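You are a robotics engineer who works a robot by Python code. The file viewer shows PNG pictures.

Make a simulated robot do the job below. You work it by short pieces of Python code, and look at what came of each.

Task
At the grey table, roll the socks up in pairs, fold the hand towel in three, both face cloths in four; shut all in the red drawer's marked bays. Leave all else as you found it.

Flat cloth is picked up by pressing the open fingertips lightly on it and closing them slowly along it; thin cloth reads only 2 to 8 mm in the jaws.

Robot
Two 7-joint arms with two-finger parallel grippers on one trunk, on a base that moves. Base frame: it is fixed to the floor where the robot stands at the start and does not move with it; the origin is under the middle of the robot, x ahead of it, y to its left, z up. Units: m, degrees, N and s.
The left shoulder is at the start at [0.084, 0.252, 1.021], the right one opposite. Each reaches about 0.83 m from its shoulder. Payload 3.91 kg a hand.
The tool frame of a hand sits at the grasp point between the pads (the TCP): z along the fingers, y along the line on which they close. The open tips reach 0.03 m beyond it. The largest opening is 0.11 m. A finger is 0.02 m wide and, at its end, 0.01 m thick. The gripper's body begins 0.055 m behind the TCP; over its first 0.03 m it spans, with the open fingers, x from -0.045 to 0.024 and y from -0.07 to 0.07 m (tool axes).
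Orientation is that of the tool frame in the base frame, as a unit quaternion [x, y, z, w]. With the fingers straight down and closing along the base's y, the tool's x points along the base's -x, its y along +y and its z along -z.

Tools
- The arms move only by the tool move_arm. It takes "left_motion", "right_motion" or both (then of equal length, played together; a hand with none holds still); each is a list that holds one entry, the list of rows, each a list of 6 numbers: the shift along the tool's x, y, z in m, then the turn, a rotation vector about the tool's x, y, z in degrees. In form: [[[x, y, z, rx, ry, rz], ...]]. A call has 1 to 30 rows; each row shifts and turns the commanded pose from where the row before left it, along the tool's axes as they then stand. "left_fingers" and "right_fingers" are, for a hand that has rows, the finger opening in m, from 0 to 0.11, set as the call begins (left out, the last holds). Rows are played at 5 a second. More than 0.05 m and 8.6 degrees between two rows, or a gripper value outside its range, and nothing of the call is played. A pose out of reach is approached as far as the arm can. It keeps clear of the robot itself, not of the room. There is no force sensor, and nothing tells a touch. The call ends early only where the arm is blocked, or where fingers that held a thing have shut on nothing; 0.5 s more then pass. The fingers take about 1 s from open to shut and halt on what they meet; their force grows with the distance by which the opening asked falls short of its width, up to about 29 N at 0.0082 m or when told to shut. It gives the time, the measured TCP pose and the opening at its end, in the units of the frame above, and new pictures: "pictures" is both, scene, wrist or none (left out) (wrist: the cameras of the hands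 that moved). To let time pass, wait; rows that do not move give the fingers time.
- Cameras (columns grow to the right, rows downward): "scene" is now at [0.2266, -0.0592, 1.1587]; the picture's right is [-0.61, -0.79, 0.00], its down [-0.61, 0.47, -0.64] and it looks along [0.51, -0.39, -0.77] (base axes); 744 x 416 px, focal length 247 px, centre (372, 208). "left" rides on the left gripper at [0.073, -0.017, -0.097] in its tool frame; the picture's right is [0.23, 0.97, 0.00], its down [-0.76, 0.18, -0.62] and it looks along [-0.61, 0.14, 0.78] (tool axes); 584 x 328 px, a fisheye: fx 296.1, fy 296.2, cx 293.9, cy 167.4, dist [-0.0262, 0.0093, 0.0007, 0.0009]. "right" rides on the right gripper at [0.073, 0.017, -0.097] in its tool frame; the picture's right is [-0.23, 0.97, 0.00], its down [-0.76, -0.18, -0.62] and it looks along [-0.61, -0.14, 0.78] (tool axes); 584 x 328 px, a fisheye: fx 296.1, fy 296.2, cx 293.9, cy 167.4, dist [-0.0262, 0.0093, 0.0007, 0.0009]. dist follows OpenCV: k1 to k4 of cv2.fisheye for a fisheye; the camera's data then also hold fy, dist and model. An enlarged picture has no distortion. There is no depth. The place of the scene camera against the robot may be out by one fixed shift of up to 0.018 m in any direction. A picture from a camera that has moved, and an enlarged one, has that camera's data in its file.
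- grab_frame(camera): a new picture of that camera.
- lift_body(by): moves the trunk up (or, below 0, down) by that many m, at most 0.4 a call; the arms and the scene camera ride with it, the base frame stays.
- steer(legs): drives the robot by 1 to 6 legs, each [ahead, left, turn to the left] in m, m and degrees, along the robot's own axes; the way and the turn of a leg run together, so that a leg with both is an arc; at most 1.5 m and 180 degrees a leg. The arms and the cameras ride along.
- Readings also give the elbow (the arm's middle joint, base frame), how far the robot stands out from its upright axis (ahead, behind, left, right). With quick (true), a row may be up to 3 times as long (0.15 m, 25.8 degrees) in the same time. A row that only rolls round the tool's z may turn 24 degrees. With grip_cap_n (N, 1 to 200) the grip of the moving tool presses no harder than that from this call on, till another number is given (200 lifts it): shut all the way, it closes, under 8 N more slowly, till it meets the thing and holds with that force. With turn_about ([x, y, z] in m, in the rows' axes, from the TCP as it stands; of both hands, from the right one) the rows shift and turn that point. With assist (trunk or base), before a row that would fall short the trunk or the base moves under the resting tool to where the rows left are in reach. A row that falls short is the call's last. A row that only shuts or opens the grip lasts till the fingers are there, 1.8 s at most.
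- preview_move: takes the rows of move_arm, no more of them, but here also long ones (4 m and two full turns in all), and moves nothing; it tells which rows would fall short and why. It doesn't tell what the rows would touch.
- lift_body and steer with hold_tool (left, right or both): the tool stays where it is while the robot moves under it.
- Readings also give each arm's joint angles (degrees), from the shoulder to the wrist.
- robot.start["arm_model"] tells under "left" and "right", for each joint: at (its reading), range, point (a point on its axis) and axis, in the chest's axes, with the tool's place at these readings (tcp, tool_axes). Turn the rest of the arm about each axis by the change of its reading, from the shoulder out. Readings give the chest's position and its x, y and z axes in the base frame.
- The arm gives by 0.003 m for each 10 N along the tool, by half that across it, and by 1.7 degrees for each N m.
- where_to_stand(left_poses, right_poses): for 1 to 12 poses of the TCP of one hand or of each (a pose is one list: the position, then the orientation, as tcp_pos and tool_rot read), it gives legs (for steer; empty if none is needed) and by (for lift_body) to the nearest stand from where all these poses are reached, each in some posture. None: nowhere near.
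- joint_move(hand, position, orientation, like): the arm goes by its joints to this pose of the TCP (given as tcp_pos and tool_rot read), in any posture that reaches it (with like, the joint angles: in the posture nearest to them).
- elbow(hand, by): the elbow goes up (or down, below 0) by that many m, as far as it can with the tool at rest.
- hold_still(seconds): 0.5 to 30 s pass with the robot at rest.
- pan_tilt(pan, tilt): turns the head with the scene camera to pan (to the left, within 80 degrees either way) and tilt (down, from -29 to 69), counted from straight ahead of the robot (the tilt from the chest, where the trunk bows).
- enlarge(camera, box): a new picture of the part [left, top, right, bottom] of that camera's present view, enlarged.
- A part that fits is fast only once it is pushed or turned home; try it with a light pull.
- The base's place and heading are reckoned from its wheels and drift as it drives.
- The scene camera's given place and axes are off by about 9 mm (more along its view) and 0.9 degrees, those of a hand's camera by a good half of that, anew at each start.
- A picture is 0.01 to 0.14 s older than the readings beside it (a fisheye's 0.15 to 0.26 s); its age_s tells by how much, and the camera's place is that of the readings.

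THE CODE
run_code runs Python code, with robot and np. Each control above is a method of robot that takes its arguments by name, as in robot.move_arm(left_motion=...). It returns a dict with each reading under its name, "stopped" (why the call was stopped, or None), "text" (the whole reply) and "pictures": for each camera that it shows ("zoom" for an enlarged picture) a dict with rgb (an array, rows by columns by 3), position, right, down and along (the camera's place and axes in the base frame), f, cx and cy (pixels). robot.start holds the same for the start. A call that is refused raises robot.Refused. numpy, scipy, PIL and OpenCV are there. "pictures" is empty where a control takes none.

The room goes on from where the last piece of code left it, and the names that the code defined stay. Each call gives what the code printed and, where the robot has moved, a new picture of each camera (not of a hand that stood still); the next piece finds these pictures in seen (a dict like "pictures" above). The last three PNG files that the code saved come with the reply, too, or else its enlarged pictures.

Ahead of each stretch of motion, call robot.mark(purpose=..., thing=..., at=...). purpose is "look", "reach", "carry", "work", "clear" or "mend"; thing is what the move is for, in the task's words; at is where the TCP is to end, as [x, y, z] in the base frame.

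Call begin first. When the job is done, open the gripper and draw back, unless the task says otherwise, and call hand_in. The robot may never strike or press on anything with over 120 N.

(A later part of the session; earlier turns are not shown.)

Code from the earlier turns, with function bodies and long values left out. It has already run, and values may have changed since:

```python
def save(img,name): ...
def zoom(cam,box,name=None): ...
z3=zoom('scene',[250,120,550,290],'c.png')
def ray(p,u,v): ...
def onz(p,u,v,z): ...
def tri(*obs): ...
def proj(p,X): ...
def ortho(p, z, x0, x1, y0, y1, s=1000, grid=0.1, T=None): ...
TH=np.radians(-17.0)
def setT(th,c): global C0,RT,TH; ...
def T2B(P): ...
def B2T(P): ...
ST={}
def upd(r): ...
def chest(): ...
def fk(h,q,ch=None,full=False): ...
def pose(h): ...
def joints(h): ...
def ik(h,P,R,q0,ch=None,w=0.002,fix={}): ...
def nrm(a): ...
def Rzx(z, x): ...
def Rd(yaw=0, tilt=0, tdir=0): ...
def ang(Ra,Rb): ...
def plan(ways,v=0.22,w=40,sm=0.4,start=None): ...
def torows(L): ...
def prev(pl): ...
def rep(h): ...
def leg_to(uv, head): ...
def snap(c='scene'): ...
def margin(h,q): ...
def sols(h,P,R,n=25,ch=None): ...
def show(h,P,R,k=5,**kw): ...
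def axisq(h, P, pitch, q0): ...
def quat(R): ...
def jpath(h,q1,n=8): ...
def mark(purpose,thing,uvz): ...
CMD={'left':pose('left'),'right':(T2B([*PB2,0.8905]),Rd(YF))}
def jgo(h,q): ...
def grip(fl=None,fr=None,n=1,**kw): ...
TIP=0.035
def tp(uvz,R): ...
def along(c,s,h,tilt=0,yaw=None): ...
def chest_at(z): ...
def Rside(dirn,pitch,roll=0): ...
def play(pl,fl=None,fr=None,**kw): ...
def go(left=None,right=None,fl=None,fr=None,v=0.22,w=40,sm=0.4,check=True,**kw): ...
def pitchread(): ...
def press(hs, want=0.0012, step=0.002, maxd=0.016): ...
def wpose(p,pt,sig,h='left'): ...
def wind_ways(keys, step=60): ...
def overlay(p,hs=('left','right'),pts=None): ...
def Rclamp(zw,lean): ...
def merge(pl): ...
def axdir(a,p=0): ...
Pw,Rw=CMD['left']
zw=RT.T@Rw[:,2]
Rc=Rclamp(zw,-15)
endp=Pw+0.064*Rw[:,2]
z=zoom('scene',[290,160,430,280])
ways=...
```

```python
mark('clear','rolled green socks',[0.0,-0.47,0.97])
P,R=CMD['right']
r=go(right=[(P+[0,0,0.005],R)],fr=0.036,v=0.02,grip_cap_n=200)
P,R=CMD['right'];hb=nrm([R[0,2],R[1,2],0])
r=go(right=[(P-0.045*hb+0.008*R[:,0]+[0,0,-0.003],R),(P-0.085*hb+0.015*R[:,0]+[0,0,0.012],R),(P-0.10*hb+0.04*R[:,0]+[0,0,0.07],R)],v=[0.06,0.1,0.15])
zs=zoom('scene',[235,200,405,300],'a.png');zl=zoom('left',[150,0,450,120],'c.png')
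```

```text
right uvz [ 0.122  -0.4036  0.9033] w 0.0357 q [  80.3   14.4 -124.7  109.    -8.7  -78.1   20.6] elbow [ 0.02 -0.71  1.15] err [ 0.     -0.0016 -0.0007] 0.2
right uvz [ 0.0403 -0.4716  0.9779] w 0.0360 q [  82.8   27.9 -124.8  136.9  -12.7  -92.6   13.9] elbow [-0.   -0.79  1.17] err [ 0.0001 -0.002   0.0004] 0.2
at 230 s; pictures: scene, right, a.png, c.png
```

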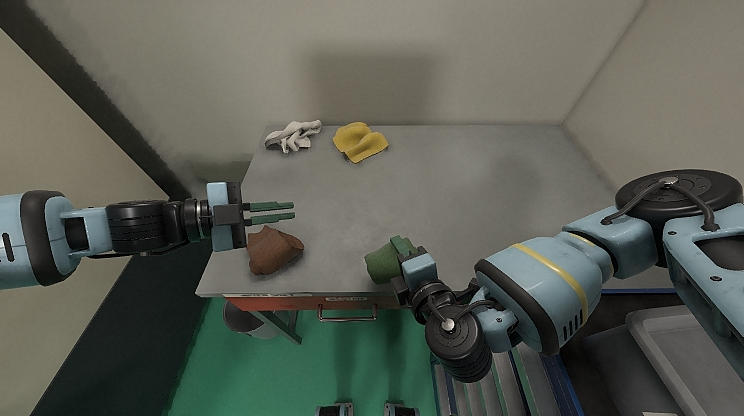

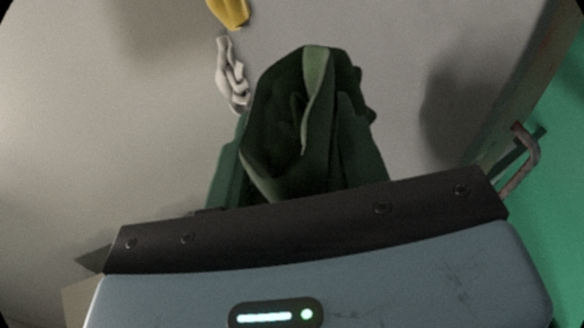

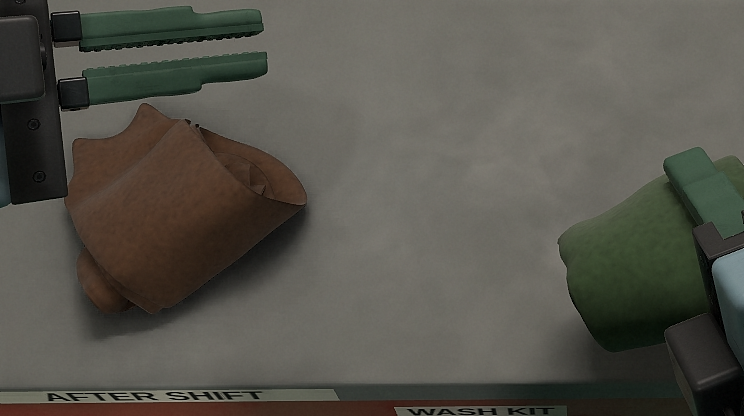

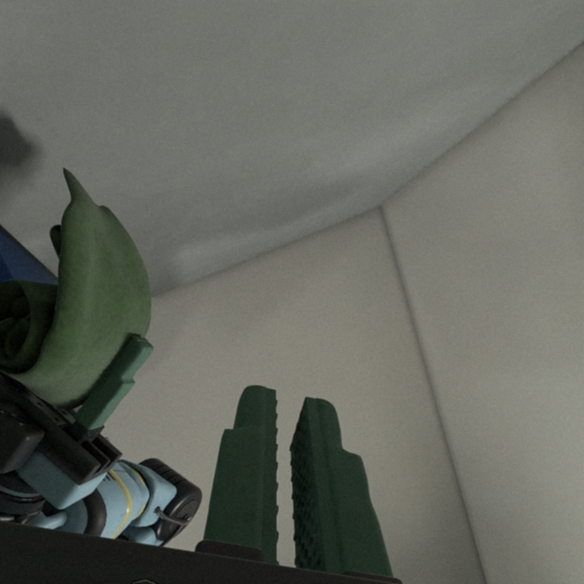

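```python
mark('mend','rolled green socks (hold it)',[0.04,-0.47,0.978])
r=grip(fr=0.022,grip_cap_n=5)
zs=zoom('scene',[340,210,460,310],'a.png');zr=zoom('right',[170,0,450,230],'b.png')
zh=zoom('scene',[200,270,490,350],'c.png')
```

```text
right uvz [ 0.0402 -0.4715  0.9776] w 0.0224 q [  82.7   27.9 -124.9  136.9  -12.8  -92.7   13.9] elbow [-0.   -0.79  1.17] t 231.1
at 232 s; pictures: scene, right, a.png, b.png, c.png
```

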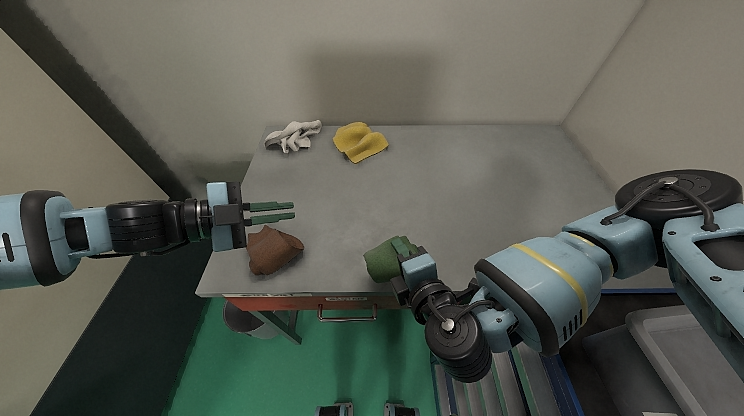

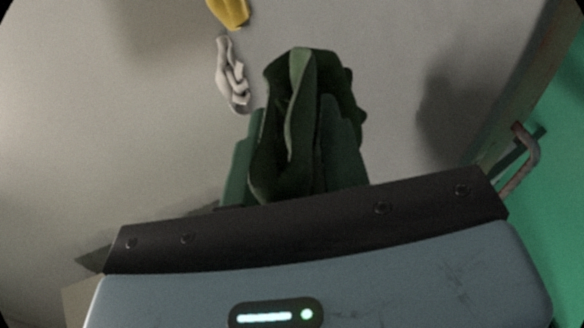

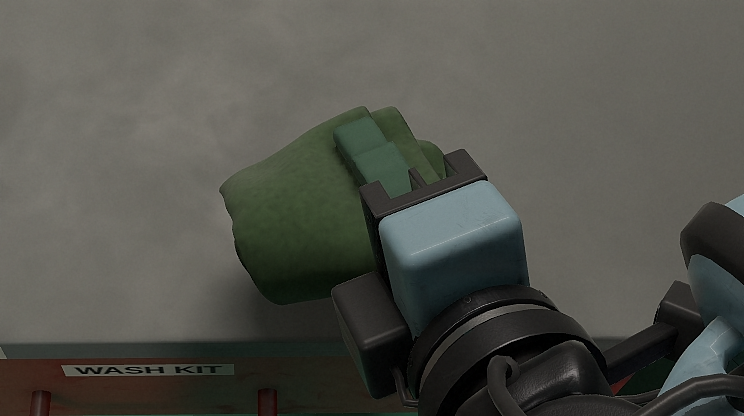

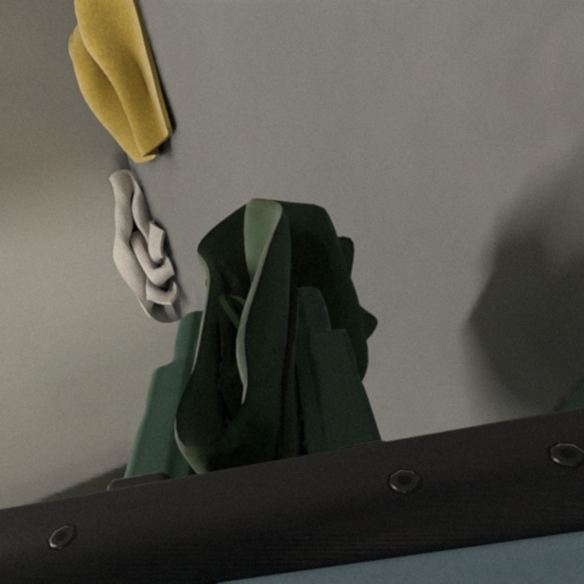

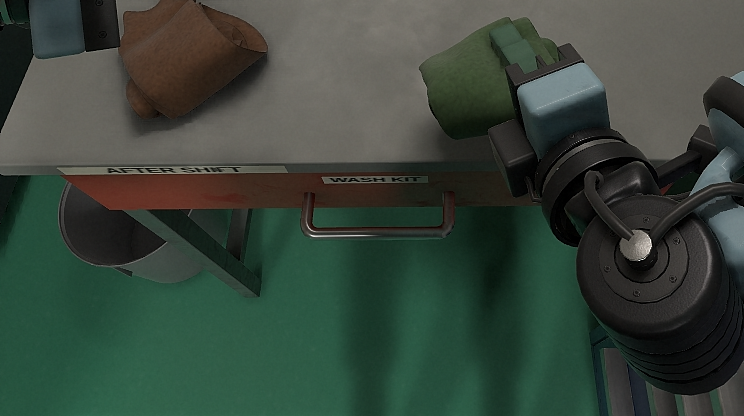

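```python
zr2=zoom('right',[460,90,584,220],'a.png')
zl2=zoom('left',[0,0,200,150],'b.png')
for z in(0.755,0.765,0.775):print(z,[B2T(onz(zh,u,v,z))[:2] for u,v in[(308,232),(449,232),(309,194),(449,194)]])
print(B2T(tri((zh,309,194),(z3,364,174))[0]),B2T(tri((zh,449,194),(z3,495,137))[0]))
```

```text
0.755 [array([-0.0312, -0.2721]), array([-0.0318, -0.409 ]), array([ 0.0047, -0.2686]), array([ 0.004 , -0.4094])]
0.765 [array([-0.0336, -0.2741]), array([-0.0342, -0.4088]), array([ 0.0017, -0.2706]), array([ 0.0011, -0.4093])]
0.775 [array([-0.0361, -0.276 ]), array([-0.0367, -0.4087]), array([-0.0013, -0.2727]), array([-0.0019, -0.4091])]
[ 0.0059 -0.2682  0.7413] [ 0.0042 -0.4116  0.7438]
at 232 s; pictures: a.png, b.png
```

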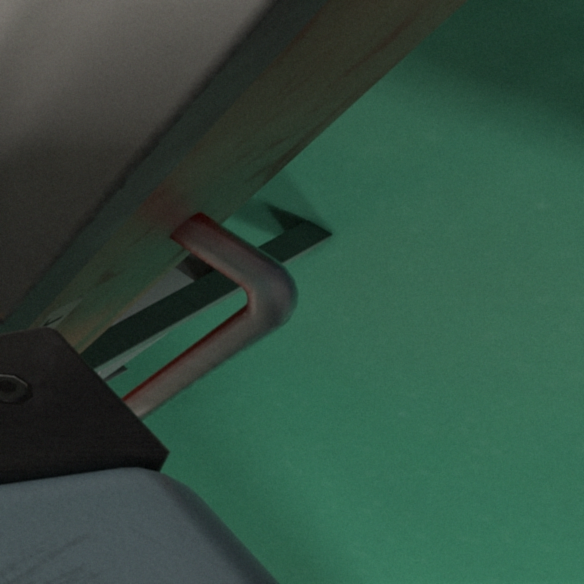

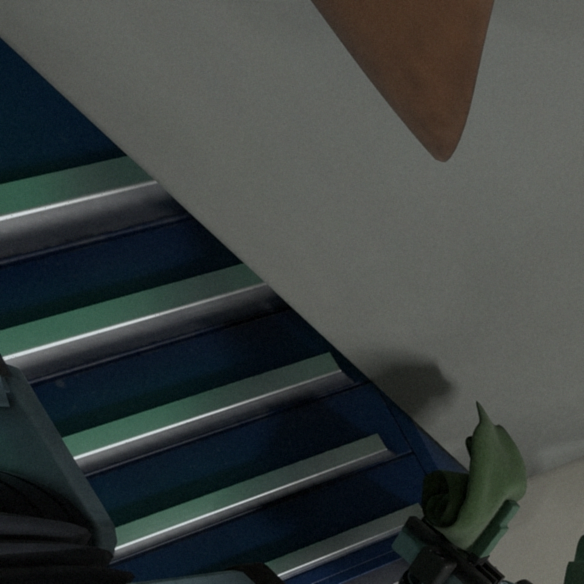

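```python
DO=0.0  # drawer opening
def boxes():
    B={'top':([0.008,-1.3,0.822],[0.68,0.0,0.855]),'body':([0.012,-0.66,0.69],[0.6,-0.02,0.822]),'cab':([-0.95,-1.2,0],[-0.025,-0.66,0.963]),'tub':([-0.42,-1.08,0.95],[-0.08,-0.76,1.06]),
       'wallL':([-1.5,0.49,0],[1,0.6,2.5]),'wallB':([0.68,-1.4,0],[0.8,0.6,2.5])}
    if DO>0.02:
        B['dfront']=([0.012-DO,-0.645,0.69],[0.032-DO,-0.035,0.822]);B['dL']=([0.012-DO,-0.06,0.69],[0.02,-0.045,0.80]);B['dR']=([0.012-DO,-0.635,0.69],[0.02,-0.62,0.80]);B['dfloor']=([0.012-DO,-0.635,0.68],[0.02,-0.045,0.70])
    return B
def spheres(h,q,ch=None,wid=None):
    P,R,pts=fk(h,q,ch,full=True);w=(ST[h+'_width'] if wid is None else wid)/2;cy=-0.017 if h=='left' else 0.017
    S=[('tip',P+R@[0,s*(w+0.005),z],0.008) for s in(-1,1) for z in(0.027,0.0,-0.03)]
    S+=[('rail',P+R@[0,y,z],0.022) for y in(-0.045,0,0.045) for z in(-0.075,-0.1)]+[('box',P+R@[-0.03,0,-0.082],0.02),('cam',P+R@[0.073,cy,-0.1],0.03),('wr',P+R@[0,0,-0.14],0.045),('wrist',pts[5],0.058)]
    S+=[('fore',pts[5]+(pts[3]-pts[5])*s,0.058) for s in(0.25,0.5,0.75)]+[('elbow',pts[3],0.07)]+[('upper',pts[1]+(pts[3]-pts[1])*s,0.06) for s in(0,0.35,0.7)]
    return S
def clear(h,q,ch=None,wid=None,skip=()):
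    best=(9,'','')
    for nm,c,rad in spheres(h,q,ch,wid):
        if nm in skip:continue
        c=B2T(c)
        for k,(lo,hi) in boxes().items():
            d=np.linalg.norm(np.maximum(np.maximum(np.array(lo)-c,c-np.array(hi)),0))-rad
            if d<best[0]:best=(round(float(d),3),nm,k)
    return best
def jclear(h,q1,q0=None,**kw):
    q0=joints(h) if q0 is None else np.array(q0);return min(clear(h,q0+(np.array(q1)-q0)*s,**kw) for s in np.linspace(0,1,25))
def pclear(pl,**kw):
    out={}
    for h,L in pl.items():
        q=joints(h);b=(9,)
        for P,R in L[1:]:
            q,e,a=ik(h,P,R,q,w=0.01);b=min(b,clear(h,q,**kw))
        out[h]=(b,q.round(0))
    return out
def drive(uv,head=0,**kw):
    r=upd(robot.steer(legs=[leg_to(uv,head)],**kw));print('steer',r['stopped'],B2T([*ST['robot x, y, heading'][:2],0])[:2],round(ST['robot x, y, heading'][2]-np.degrees(TH),1))
    for h in('left','right'):CMD[h]=pose(h);print(rep(h))
    return r
mark('reach','red drawer',[-0.04,-0.30,0.77])
r=drive((-0.43,-0.29))
RH=Rside(-15,35,90)
for ro in(90,-90):
    RH=Rside(-15,35,ro);print(ro,RT.T@RH[:,0],RT.T@RH[:,1])
    for q in sols('left',T2B([-0.024,-0.31,0.755])-0.09*RH[:,2],RH)[:5]:print('  ',q.round(0),round(margin('left',q)),jclear('left',q))
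```

```text
steer None [-0.433  -0.2847] 0.1
left uvz [-0.047  -0.1175  1.0451] w 0.0079 q [  96.6   68.9 -119.9  123.1 -159.4  -11.  -167.7] elbow [-0.29  0.27  1.24]
right uvz [-0.0957 -0.3548  0.9774] w 0.0224 q [  82.7   27.8 -124.8  136.8  -12.8  -92.7   13.9] elbow [-0.14 -0.67  1.17]
90 [-0.2588 -0.9659  0.    ] [-0.554   0.1485 -0.8192]
   [  4.  10. -53. 103. -37. -53. 142.] 30 (0.027, 'tip', 'top')
   [  66.    9. -127.  103.   -9.  -82. -152.] 20 (0.022, 'tip', 'top')
   [ 19.  17. -71. 103. 147.  63. -22.] 17 (0.035, 'tip', 'top')
   [ 42.  19. -97. 103. 156.  74.   0.] 8 (0.035, 'tip', 'top')
   [  50.   18. -107.  103.  -19.  -78. -171.] 1 (0.021, 'tip', 'top')
-90 [0.2588 0.9659 0.    ] [ 0.554  -0.1485  0.8192]
   [ 41.  20. -96. 103. -24. -74.  -1.] 41 (0.02, 'tip', 'top')
   [ 13.  15. -64. 103. -35. -60. -28.] 38 (0.023, 'tip', 'top')
   [  62.   13. -121.  103.  -12.  -81.   22.] 26 (0.019, 'tip', 'top')
   [ -6.  -1. -40. 103. 143.  44. 125.] 21 (0.033, 'tip', 'top')
   [  8.  12. -58. 103. 144.  56. 147.] 20 (0.035, 'tip', 'top')
at 234 s; pictures: scene, right, left
```

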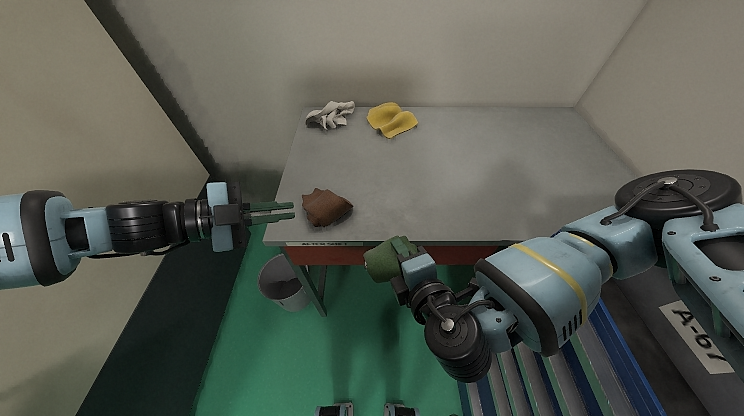

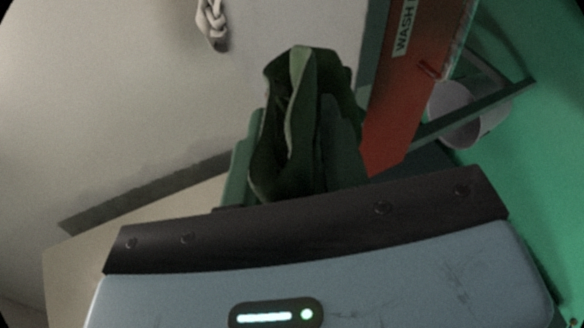

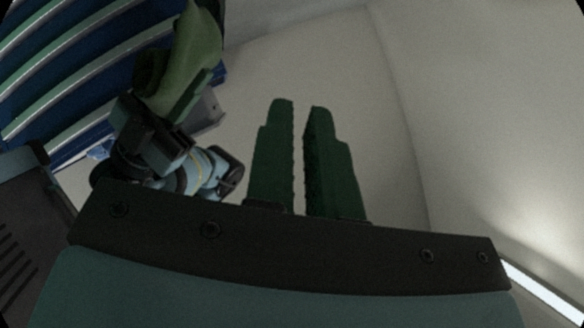

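```python
mark('carry','rolled green socks',[-0.03,-0.55,1.04])
pl=plan({'right':[(T2B([-0.03,-0.55,1.04]),Rclamp(axdir(-85,0),10))]},v=0.15,start=CMD);print(prev(pl)['text'],pclear(pl))
r=play(pl)
RH=Rside(-15,35,-90);HB=np.array([-0.024,-0.315,0.755])
q,e,a=ik('left',T2B(HB)-0.085*RH[:,2],RH,[41,20,-96,103,-24,-74,-1]);print(q,jclear('left',q))
mark('reach','red drawer (handle)',HB)
r=jgo('left',q)
zl=zoom('left',[150,0,450,220],'a.png');zs=zoom('scene',[310,220,450,320],'b.png')
```

```text
every row is in reach {'right': ((0.068, 'elbow', 'tub'), array([ 112.,   57., -113.,  121.,   82.,  -71.,  -30.]))}
right uvz [-0.0295 -0.55    1.0404] w 0.0224 q [ 113.9   57.  -116.   121.2   82.9  -69.8  -30.2] elbow [-0.23 -0.8   1.3 ] err [0.0005 0.     0.0004] 0.2
[ 40.7229  18.4107 -95.9805 101.4174 -24.1703 -73.4225  -0.5218] (0.016, 'tip', 'top')
left uvz [-0.0915 -0.297   0.804 ] w 0.0079 q [ 38.3  18.5 -93.2 101.3 -25.2 -72.5  -2.7] elbow [-0.26  0.04  0.98] t 241.0 dq [-2.4  0.1  2.8 -0.1 -1.   0.9 -2.2]
at 242 s; pictures: scene, right, left, a.png, b.png
```

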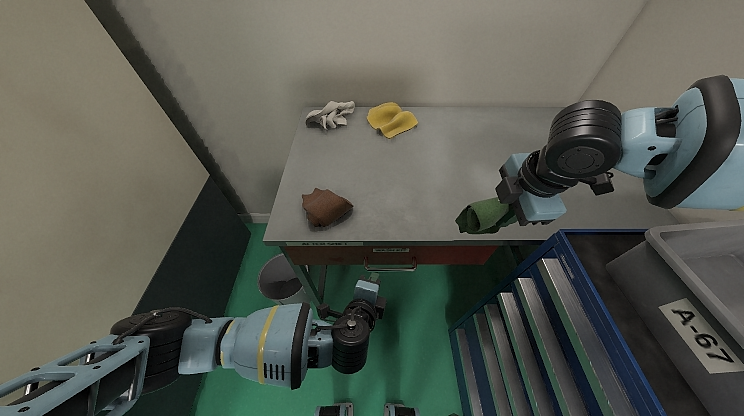

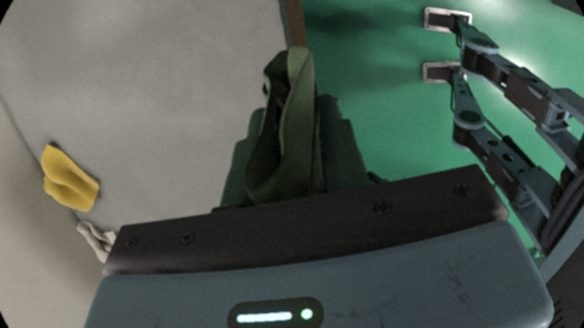

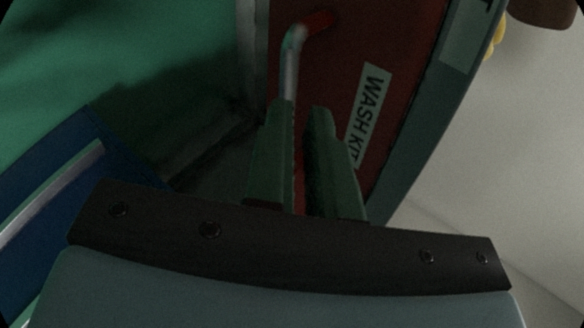

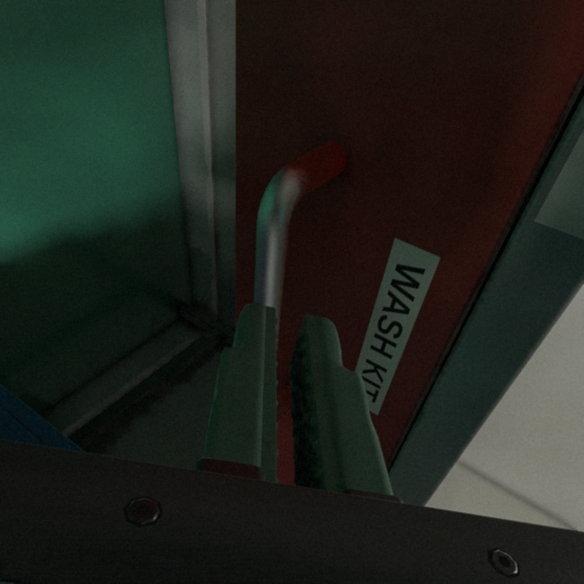

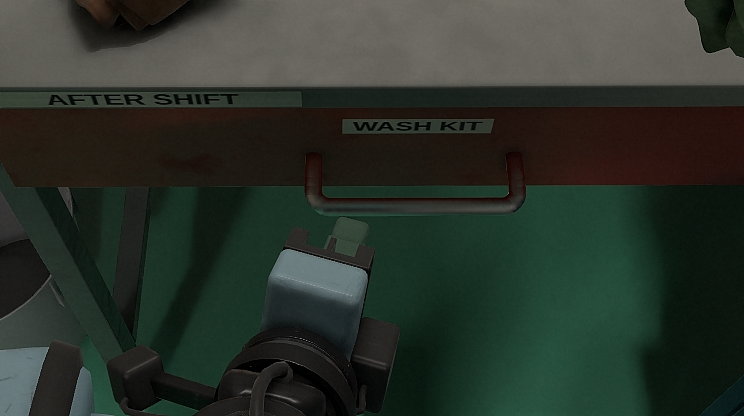

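```python
P,R=pose('left')
print('tip in scene',proj(zs,P+R@[0,0.009,TIP]),'seen (352,220)')
def corr(p,du,dv):
    q=dict(p);q['cx']=p['cx']+du;q['cy']=p['cy']+dv;return q
pp=proj(zs,P+R@[0,0.009,TIP])[0];zsc=corr(zs,352-pp[0],220-pp[1])
print('tips in left',proj(zl,[P+R@[0.01,y,TIP] for y in(-0.004,0.004)]))
for cam in(zs,zsc):
    print('root',B2T(tri((cam,313,156),(zl,338,157))[0]),'corner',B2T(tri((cam,317,201),(zl,280,192))[0]))
    o,d=ray(zl,268,275);o2,d2=ray(cam,350,206);_,d3=ray(cam,450,206);n=np.cross(d2,d3);x=o+d*((o2-o)@n)/(d@n);print('bar',B2T(x),R.T@(x-P))
```

```text
tip in scene [[370.0941 215.1593]] seen (352,220)
tips in left [[272.2202 308.197 ]
 [296.4873 313.407 ]]
root [-0.0044 -0.2687  0.7638] corner [-0.0366 -0.2716  0.762 ]
bar [-0.039  -0.3033  0.7606] [ 0.0073 -0.0054  0.0678]
root [ 0.0059 -0.2776  0.7561] corner [-0.0262 -0.2812  0.7524]
bar [-0.0339 -0.3075  0.757 ] [ 0.0046 -0.0049  0.0748]
at 242 s; pictures: none, as the robot has not moved
```

```python
P,R=CMD['left']
r=go(left=[(P+R@[0,-0.005,0.02],R),(P+R@[0,-0.005,0.055],R)],fl=0.033,v=[0.04,0.05],grip_cap_n=200)
zl=zoom('left',[150,0,450,220],'a.png')
r=grip(fl=0.0)
zl=zoom('left',[150,0,450,220],'b.png')
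```

```text
left uvz [-0.0508 -0.3082  0.768 ] w 0.0329 q [ 39.3  14.1 -91.8  87.9 -24.9 -63.6  -0.2] elbow [-0.25  0.02  0.98] err [-0.0001 -0.0004 -0.0003] 0.2
left uvz [-0.0504 -0.3074  0.7683] w 0.0149 q [ 39.   14.2 -91.5  87.9 -25.4 -63.5   0.7] elbow [-0.26  0.02  0.98] t 245.2
at 245 s; pictures: scene, left, a.png, b.png
```

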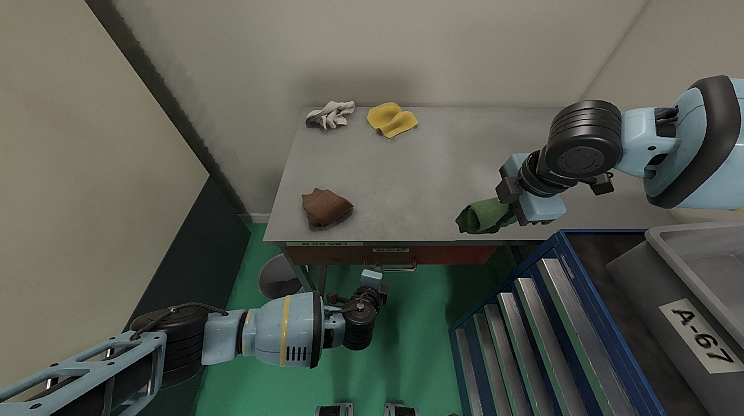

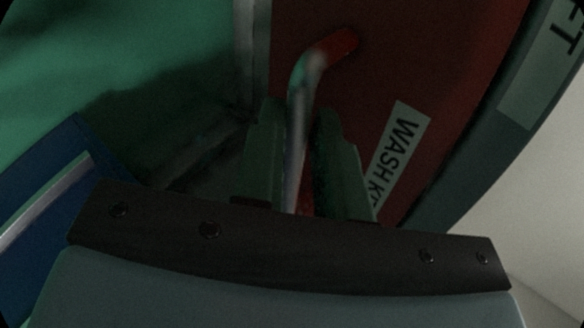

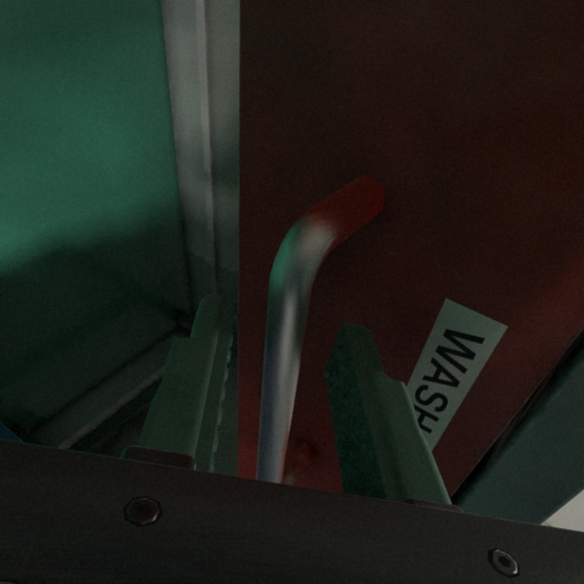

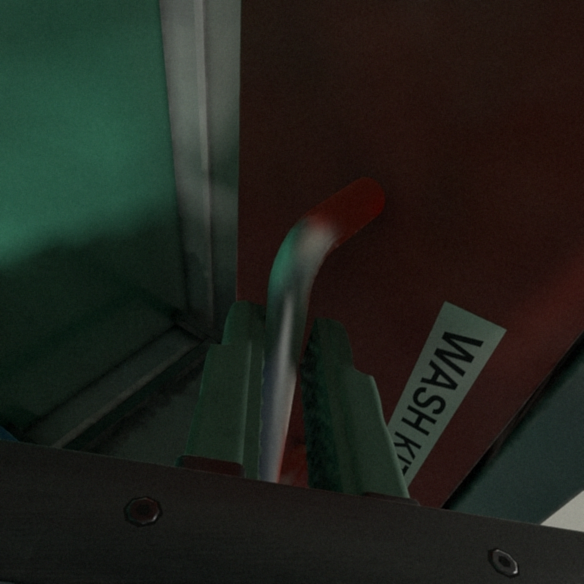

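```python
mark('work','red drawer (open)',[-0.33,-0.308,0.768])
P,R=CMD['left'];U=RT[:,0];u0=B2T(P)[0]
r=go(left=[(P-0.04*U,R)],v=0.06)
if np.linalg.norm(pose('left')[0]-CMD['left'][0])<0.005 and ST['left_width']>0.008:
    b=B2T([*ST['robot x, y, heading'][:2],0])
    r=drive((b[0]-0.2,b[1]))
    DO=u0-B2T(pose('left')[0])[0];print(DO)
    zs=zoom('scene',[270,170,500,310],'a.png')
```

```text
left uvz [-0.0893 -0.3081  0.7686] w 0.0147 q [ 36.3  15.2 -93.7  92.5 -28.5 -68.1   1.7] elbow [-0.27  0.02  0.97] err [ 0.0014 -0.0003  0.0003] 0.9
steer None [-0.6343 -0.2859] -0.2
left uvz [-0.2926 -0.3123  0.7687] w 0.0146 q [ 36.2  15.  -93.7  92.6 -28.3 -67.9   1.7] elbow [-0.47  0.02  0.97]
right uvz [-0.2303 -0.5512  1.04  ] w 0.0224 q [ 113.8   56.9 -116.1  121.2   82.7  -69.7  -30.1] elbow [-0.43 -0.8   1.3 ]
0.24185866398365974
at 249 s; pictures: scene, right, left, a.png
```

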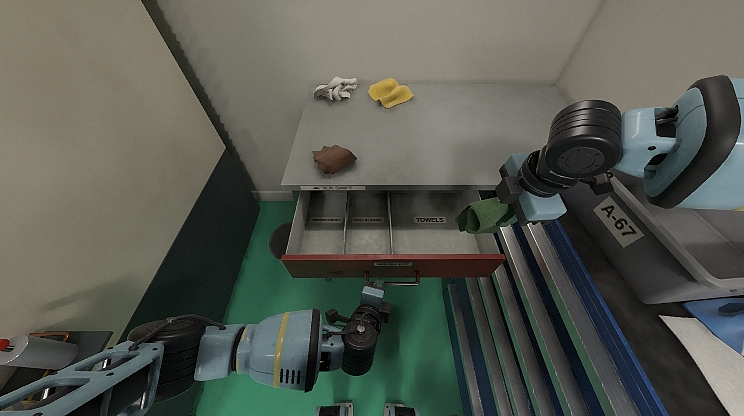

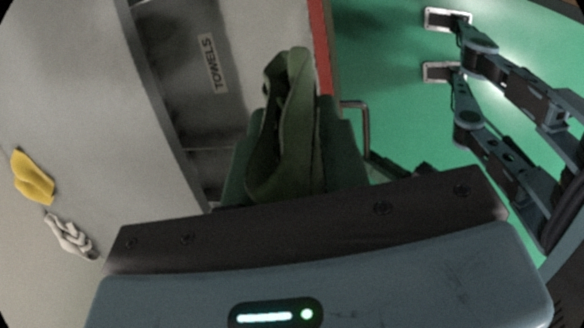

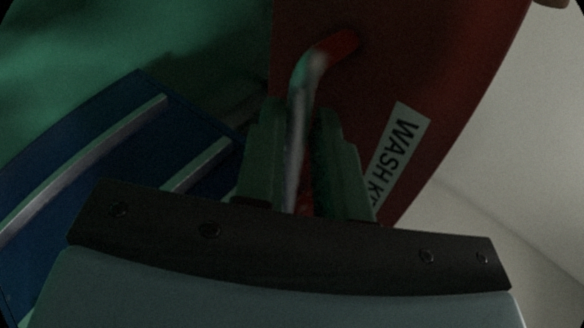

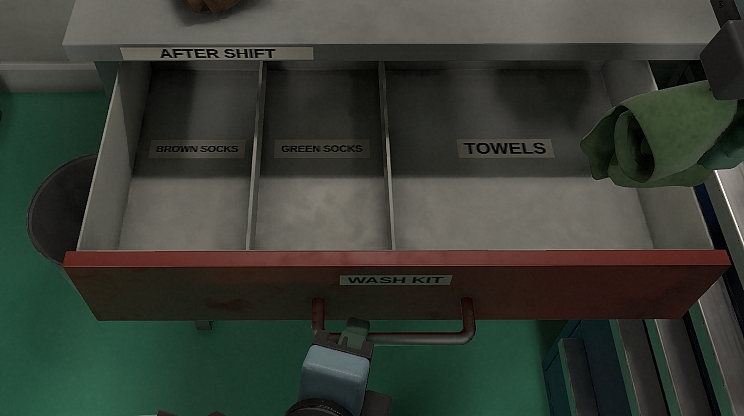

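```python
S13=seen['scene'];zd=zs
za=zoom('scene',[280,175,420,225],'a.png')
zb=zoom('scene',[590,170,744,416],'b.png')
zr=zoom('right',[110,0,330,220],'c.png')
for z in(0.70,0.71,0.72):print(z,[B2T(onz(zd,u,v,z))[:2] for u,v in[(152,68),(602,68),(120,248),(652,248),(258,248),(390,248),(505,148)]])
for z in(0.80,0.82):print(z,[B2T(onz(zd,u,v,z))[:2] for u,v in[(64,252),(727,250),(80,250),(249,250),(393,250),(710,250),(263,62),(382,62)]])
```

```text
0.7 [array([ 0.0985, -0.0522]), array([ 0.0993, -0.6323]), array([-0.1589, -0.0574]), array([-0.1579, -0.6287]), array([-0.1586, -0.2056]), array([-0.1584, -0.3474]), array([-0.0269, -0.4895])]
0.71 [array([ 0.0897, -0.0555]), array([ 0.0905, -0.6275]), array([-0.1641, -0.0606]), array([-0.1632, -0.6239]), array([-0.1638, -0.2068]), array([-0.1636, -0.3465]), array([-0.034 , -0.4866])]
0.72 [array([ 0.0808, -0.0588]), array([ 0.0817, -0.6226]), array([-0.1693, -0.0638]), array([-0.1684, -0.6191]), array([-0.169 , -0.2079]), array([-0.1688, -0.3457]), array([-0.041 , -0.4838])]
0.8 [array([-0.215, -0.039]), array([-0.212 , -0.6492]), array([-0.213 , -0.0533]), array([-0.2127, -0.209 ]), array([-0.2125, -0.3416]), array([-0.212 , -0.6336]), array([ 0.0194, -0.2078]), array([ 0.0196, -0.3405])]
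0.82 [array([-0.2253, -0.0471]), array([-0.2224, -0.6374]), array([-0.2233, -0.0609]), array([-0.2231, -0.2116]), array([-0.2228, -0.3399]), array([-0.2224, -0.6223]), array([ 0.0014, -0.2104]), array([ 0.0016, -0.3388])]
at 250 s; pictures: a.png, b.png, c.png
```

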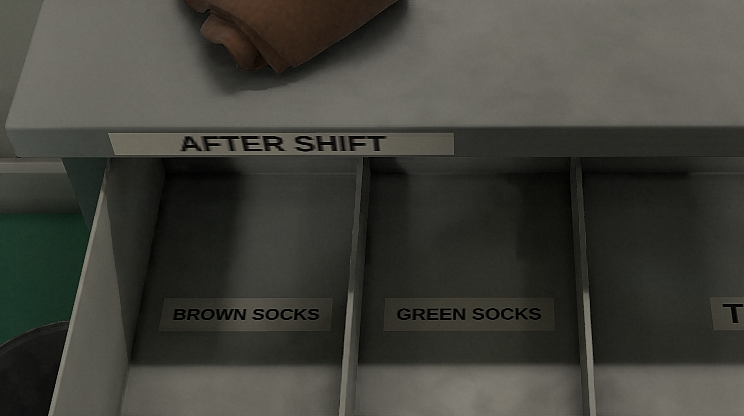

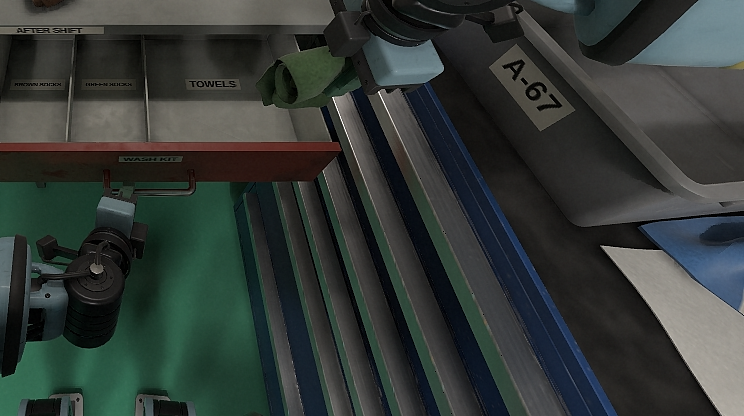

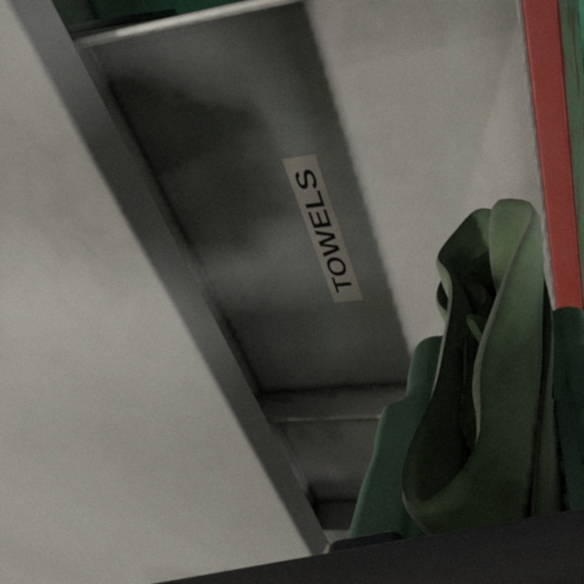

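```python
mark('clear','red drawer (handle)',[-0.2,-0.12,1.05])
P,R=CMD['left']
grip(fl=0.034)
r=go(left=[(P-0.045*R[:,2],R)],v=0.08)
RB=Rd(-40,15,0)
for q in sols('left',T2B([-0.17,-0.12,1.03]),RB)[:5]:print('  ',q.round(0),round(margin('left',q)),jclear('left',q))
pl=plan({'left':[(T2B([-0.335,-0.25,0.90]),Rside(-25,60,-110)),(T2B([-0.17,-0.12,1.03]),RB)]},start=CMD);print(len(pl['left']),prev(pl)['text'],pclear(pl),ang(CMD['left'][1],RB))
```

```text
left uvz [-0.2926 -0.3122  0.7686] w 0.0343 q [ 36.1  15.  -93.6  92.5 -28.5 -67.7   1.9] elbow [-0.47  0.02  0.97] t 251.0
left uvz [-0.3287 -0.3023  0.7946] w 0.0343 q [ 34.   18.3 -94.3 102.5 -30.  -74.2  -0.7] elbow [-0.49  0.04  0.97] err [-0.0005  0.0003  0.0001] 0.3
   [ 100.   39. -102.  109.   75.  -75.   33.] 35 (-0.008, 'tip', 'dfront')
   [ 107.   38. -110.  109. -102.   69. -146.] 26 (0.024, 'tip', 'dfront')
   [ 123.   29. -132.  109.  -92.   52. -144.] 15 (0.028, 'tip', 'dfront')
   [  70.   36.  -64.  109. -122.   99. -158.] 14 (0.026, 'tip', 'dfront')
   [  61.   31.  -52.  109.   51. -106.   17.] 9 (-0.008, 'tip', 'dfront')
14 every row is in reach {'left': ((0.057, 'tip', 'dfront'), array([  55.,   26.,  -43.,  109.,   44., -112.,   11.]))} 72.93922530548227
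at 252 s; pictures: scene, left
```

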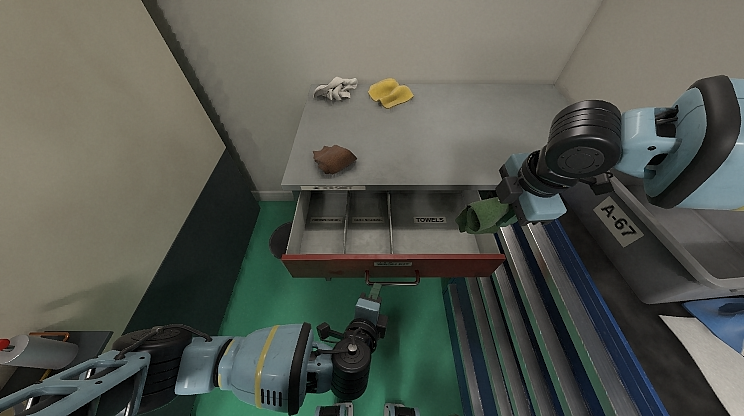

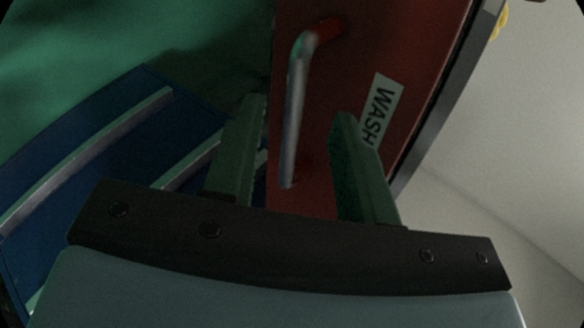

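```python
r=play(pl,fl=0.11)
mark('carry','rolled green socks',[-0.11,-0.29,0.75])
r=drive((-0.48,-0.27))
zs=zoom('scene',[260,165,480,330],'a.png')
save(ortho(zs,0.872,-0.03,0.25,-0.3,0.02,s=2200,grid=0.02,T=T2B),'b.png')
save(ortho(zs,0.765,-0.3,0.05,-0.45,0.0,s=1800,grid=0.02,T=T2B),'c.png')
```

```text
left uvz [-0.17   -0.1188  1.0295] w 0.1099 q [  63.2   32.8  -54.5  108.8   53.  -104.4   18. ] elbow [-0.38  0.12  1.11] err [ 0.      0.0012 -0.0005] 0.1
steer None [-0.4761 -0.2701] 0.2
left uvz [-0.0114 -0.0998  1.0289] w 0.1099 q [  63.2   32.7  -54.4  108.8   52.9 -104.3   17.9] elbow [-0.22  0.14  1.11]
right uvz [-0.0709 -0.5316  1.0393] w 0.0224 q [ 113.9   56.9 -116.1  121.2   82.7  -69.7  -30.1] elbow [-0.27 -0.78  1.3 ]
at 258 s; pictures: scene, right, left, a.png, b.png, c.png
```

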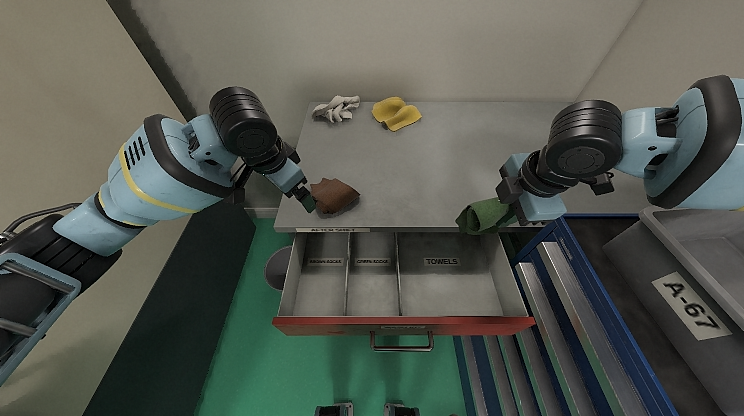

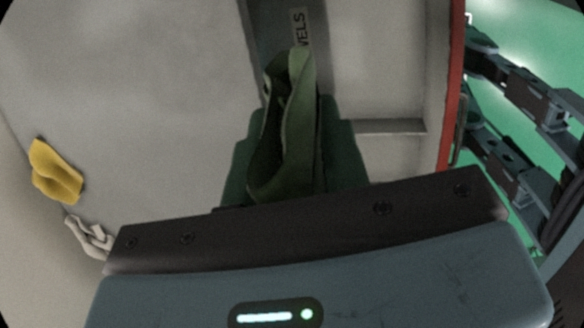

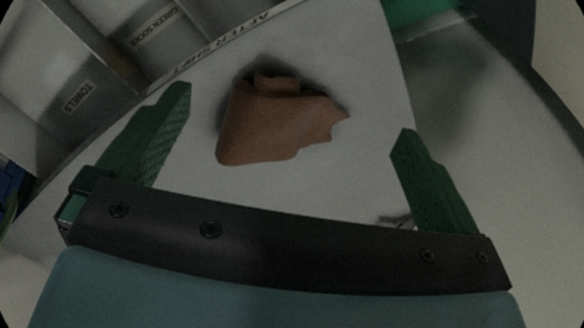

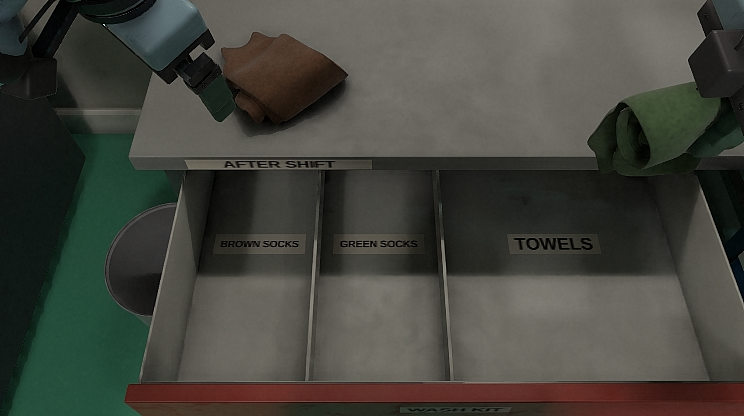

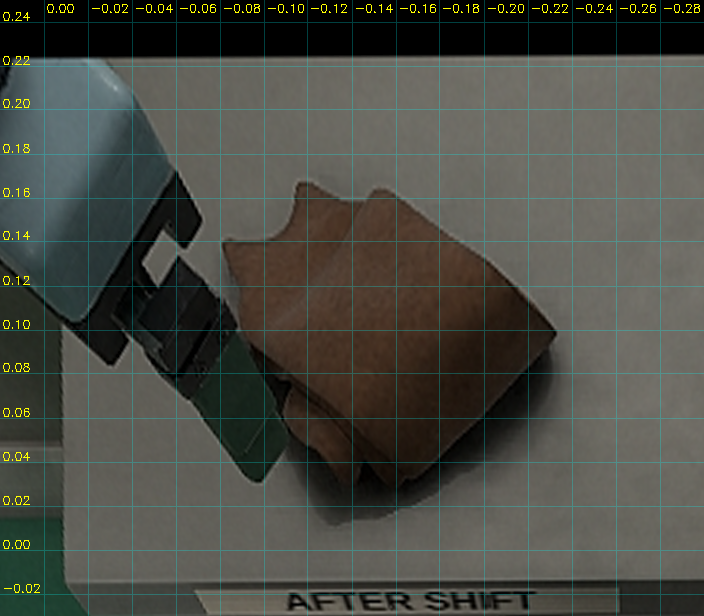

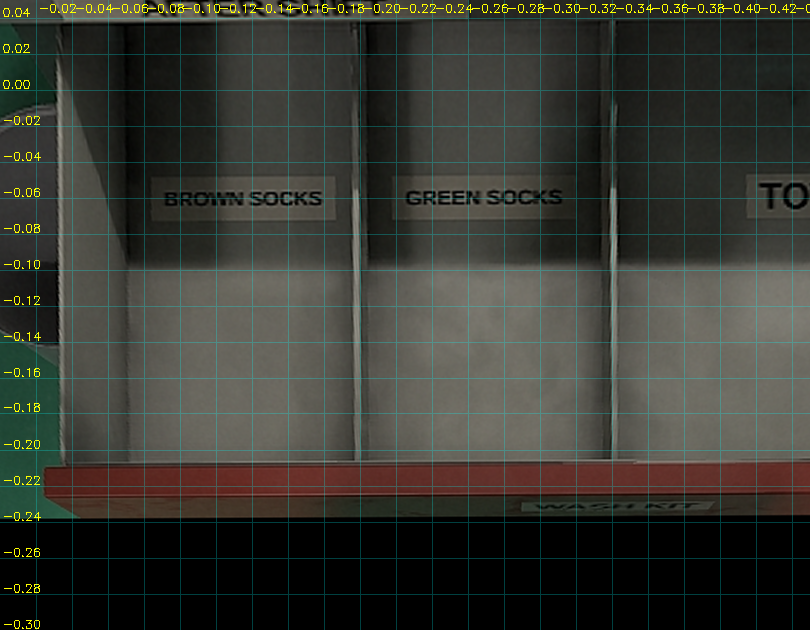

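```python
zl=zoom('left',[30,0,260,150],'a.png');zr=zoom('right',[230,0,470,190],'b.png');zl2=zoom('left',[190,30,380,190],'c.png')
```

```text
at 258 s; pictures: a.png, b.png, c.png
```

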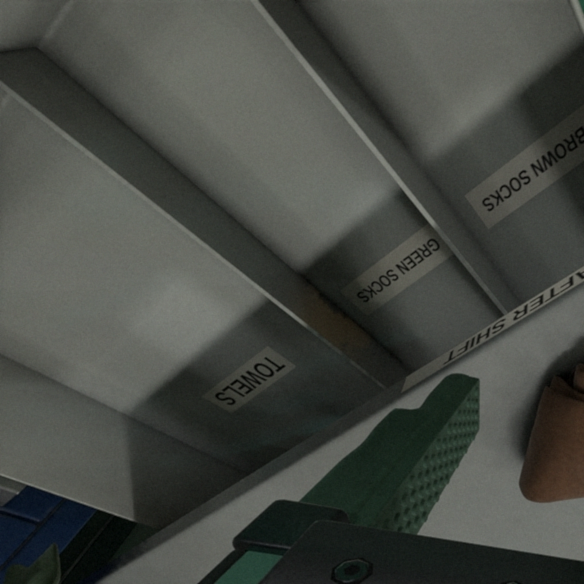

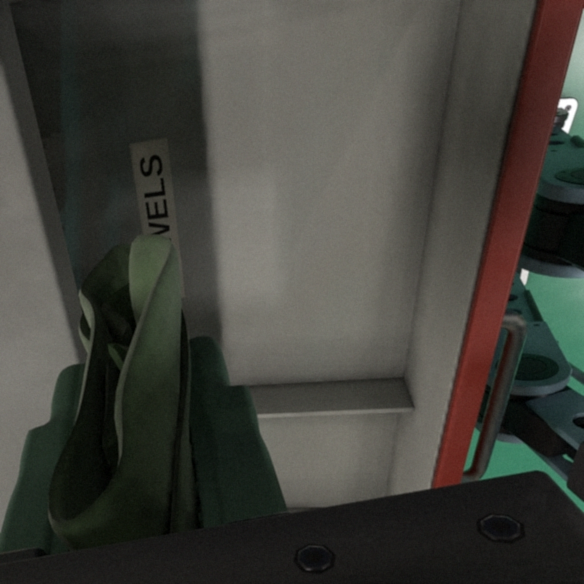

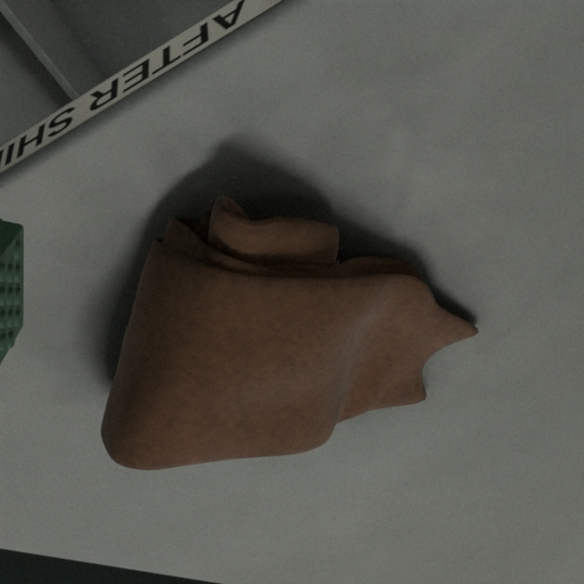

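```python
def T3(*o):
    x,e=tri(*o);return B2T(x).round(4),max(e)
print('label far right',T3((zl,232,412),(zr,130,143)),T3((zl,232,412),(zs,598,234)),T3((zr,130,143),(zs,598,234)))
print('label near right',T3((zl,203,396),(zr,166,138)),T3((zl,203,396),(zs,601,254)))
print('divider foot',T3((zl,37,48),(zr,404,378)))
for z in(0.75,0.76,0.77):print(z,B2T(onz(zr,413,410,z)),B2T(onz(zl,100,155,z)),B2T(onz(zl,330,95,z)))
print('prongL',T3((zl2,478,330),(zs,222,47)),'prongR',T3((zl2,424,401),(zs,254,32)),'wide',T3((zl2,110,450),(zs,348,75)),'narrow',T3((zl2,160,243),(zs,276,125)),'top',T3((zl2,330,440),(zs,286,34)))
```

```text
label far right (array([-0.0133, -0.5447,  0.7078]), 0.0035) (array([-0.0183, -0.5402,  0.7101]), 0.001) (array([-0.0098, -0.5441,  0.6961]), 0.0027)
label near right (array([-0.0384, -0.5448,  0.7086]), 0.004) (array([-0.0448, -0.5378,  0.7123]), 0.002)
divider foot (array([-0.2128, -0.3535,  0.7055]), 0.0048)
0.75 [-0.2067 -0.353   0.75  ] [-0.1705 -0.3511  0.75  ] [-0.1268 -0.2076  0.75  ]
0.76 [-0.2039 -0.3597  0.76  ] [-0.1686 -0.3431  0.76  ] [-0.1261 -0.2036  0.76  ]
0.77 [-0.201  -0.3664  0.77  ] [-0.1667 -0.3351  0.77  ] [-0.1254 -0.1996  0.77  ]
prongL (array([ 0.1418, -0.0816,  0.8675]), 0.0026) prongR (array([ 0.1698, -0.1161,  0.8663]), 0.0015) wide (array([ 0.0936, -0.2339,  0.8849]), 0.0054) narrow (array([ 0.0261, -0.1603,  0.8793]), 0.0042) top (array([ 0.1539, -0.1582,  0.8799]), 0.0009)
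at 258 s; pictures: none, as the robot has not moved
```

```python
AX=[-1,0,0]
ways=[(T2B([-0.09,-0.40,0.97]),Rclamp(axdir(-135),5)),(T2B([-0.10,-0.27,0.86]),Rclamp(AX,-5)),(T2B([-0.10,-0.266,0.80]),Rclamp(AX,-5)),(T2B([-0.10,-0.285,0.765]),Rclamp(AX,5)),(T2B([-0.10,-0.29,0.756]),Rclamp(AX,18))]
pl=plan({'right':ways},v=[0.2,0.2,0.1,0.06,0.04],start=CMD);t=prev(pl)['text'];print(len(pl['right']),t,pclear(pl))
if t.startswith('every'):
    r=play(pl)
    zr=zoom('right',[130,0,470,240],'a.png');zl=zoom('left',[30,0,260,150],'b.png');zs=zoom('scene',[320,230,440,330],'c.png')
```

```text
23 every row is in reach {'right': ((0.014, 'cam', 'dfront'), array([  74.,   -3., -119.,   66.,   73.,  -74.,   81.]))}
right uvz [-0.1002 -0.2885  0.7586] w 0.0226 q [  73.6   -3.1 -118.7   66.3   73.2  -74.3   81. ] elbow [-0.17 -0.48  1.11] err [-0.0002  0.0015  0.0026] 0.4
at 263 s; pictures: scene, right, a.png, b.png, c.png
```

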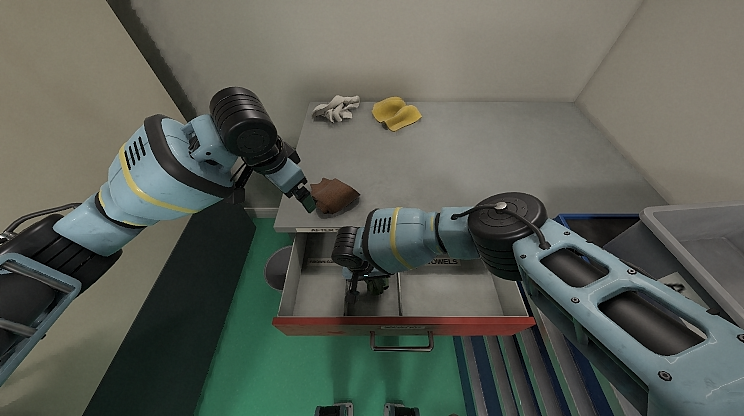

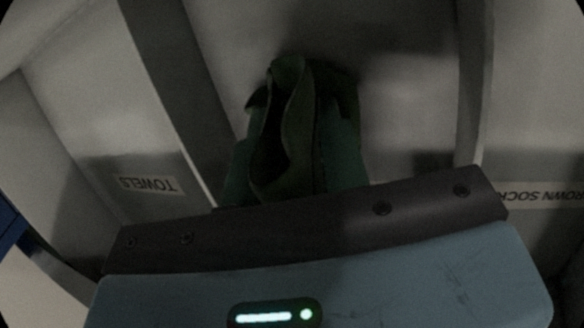

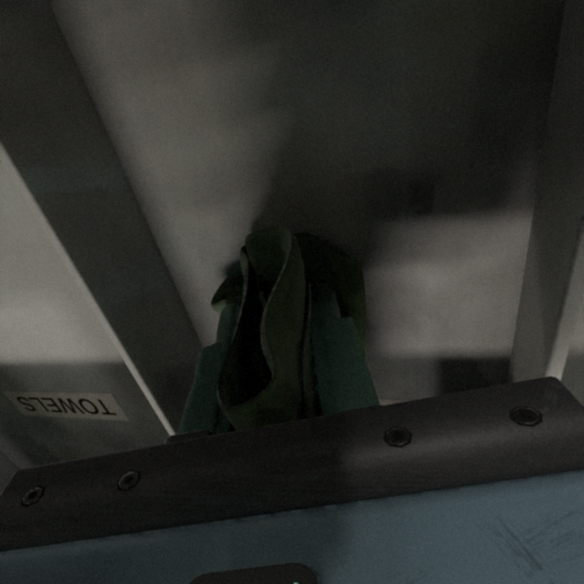

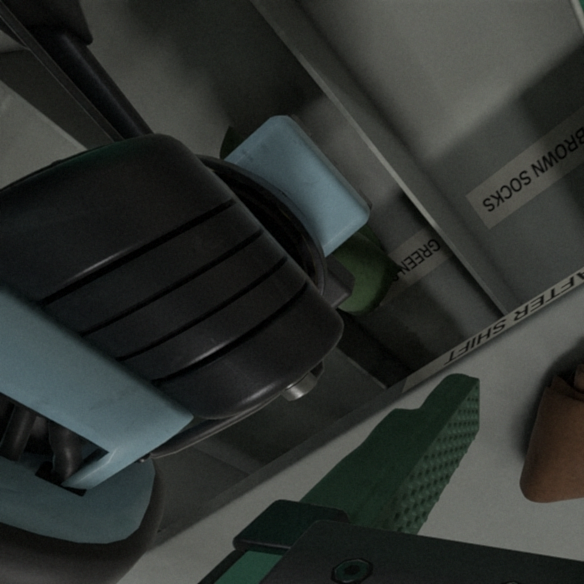

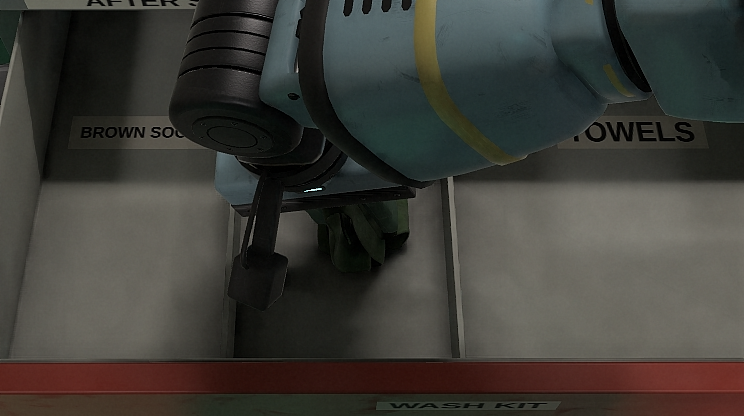

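```python
mark('clear','rolled green socks',[-0.1,-0.47,1.0])
r=go(right=[(T2B([-0.10,-0.278,0.767]),Rclamp(AX,12))],fr=0.076,v=0.025,grip_cap_n=200)
zr=zoom('right',[130,0,470,240],'a.png')
r=go(right=[(T2B([-0.10,-0.272,0.80]),Rclamp(AX,5)),(T2B([-0.10,-0.275,0.87]),Rclamp(AX,0))],v=[0.06,0.12])
zr=zoom('right',[130,0,470,240],'b.png');zl=zoom('left',[60,0,220,110],'c.png')
```

```text
right uvz [-0.1009 -0.2769  0.7681] w 0.0758 q [  75.1   -0.9 -117.6   70.8   73.4  -70.4   82.4] elbow [-0.17 -0.49  1.12] err [-0.0009  0.0011  0.0011] 0.2
right uvz [-0.1018 -0.2748  0.8708] w 0.0758 q [  84.9   11.2 -109.9   93.    75.6  -68.8   86.8] elbow [-0.15 -0.56  1.18] err [-0.0018  0.0002  0.0008] 0.4
at 268 s; pictures: scene, right, a.png, b.png, c.png
```

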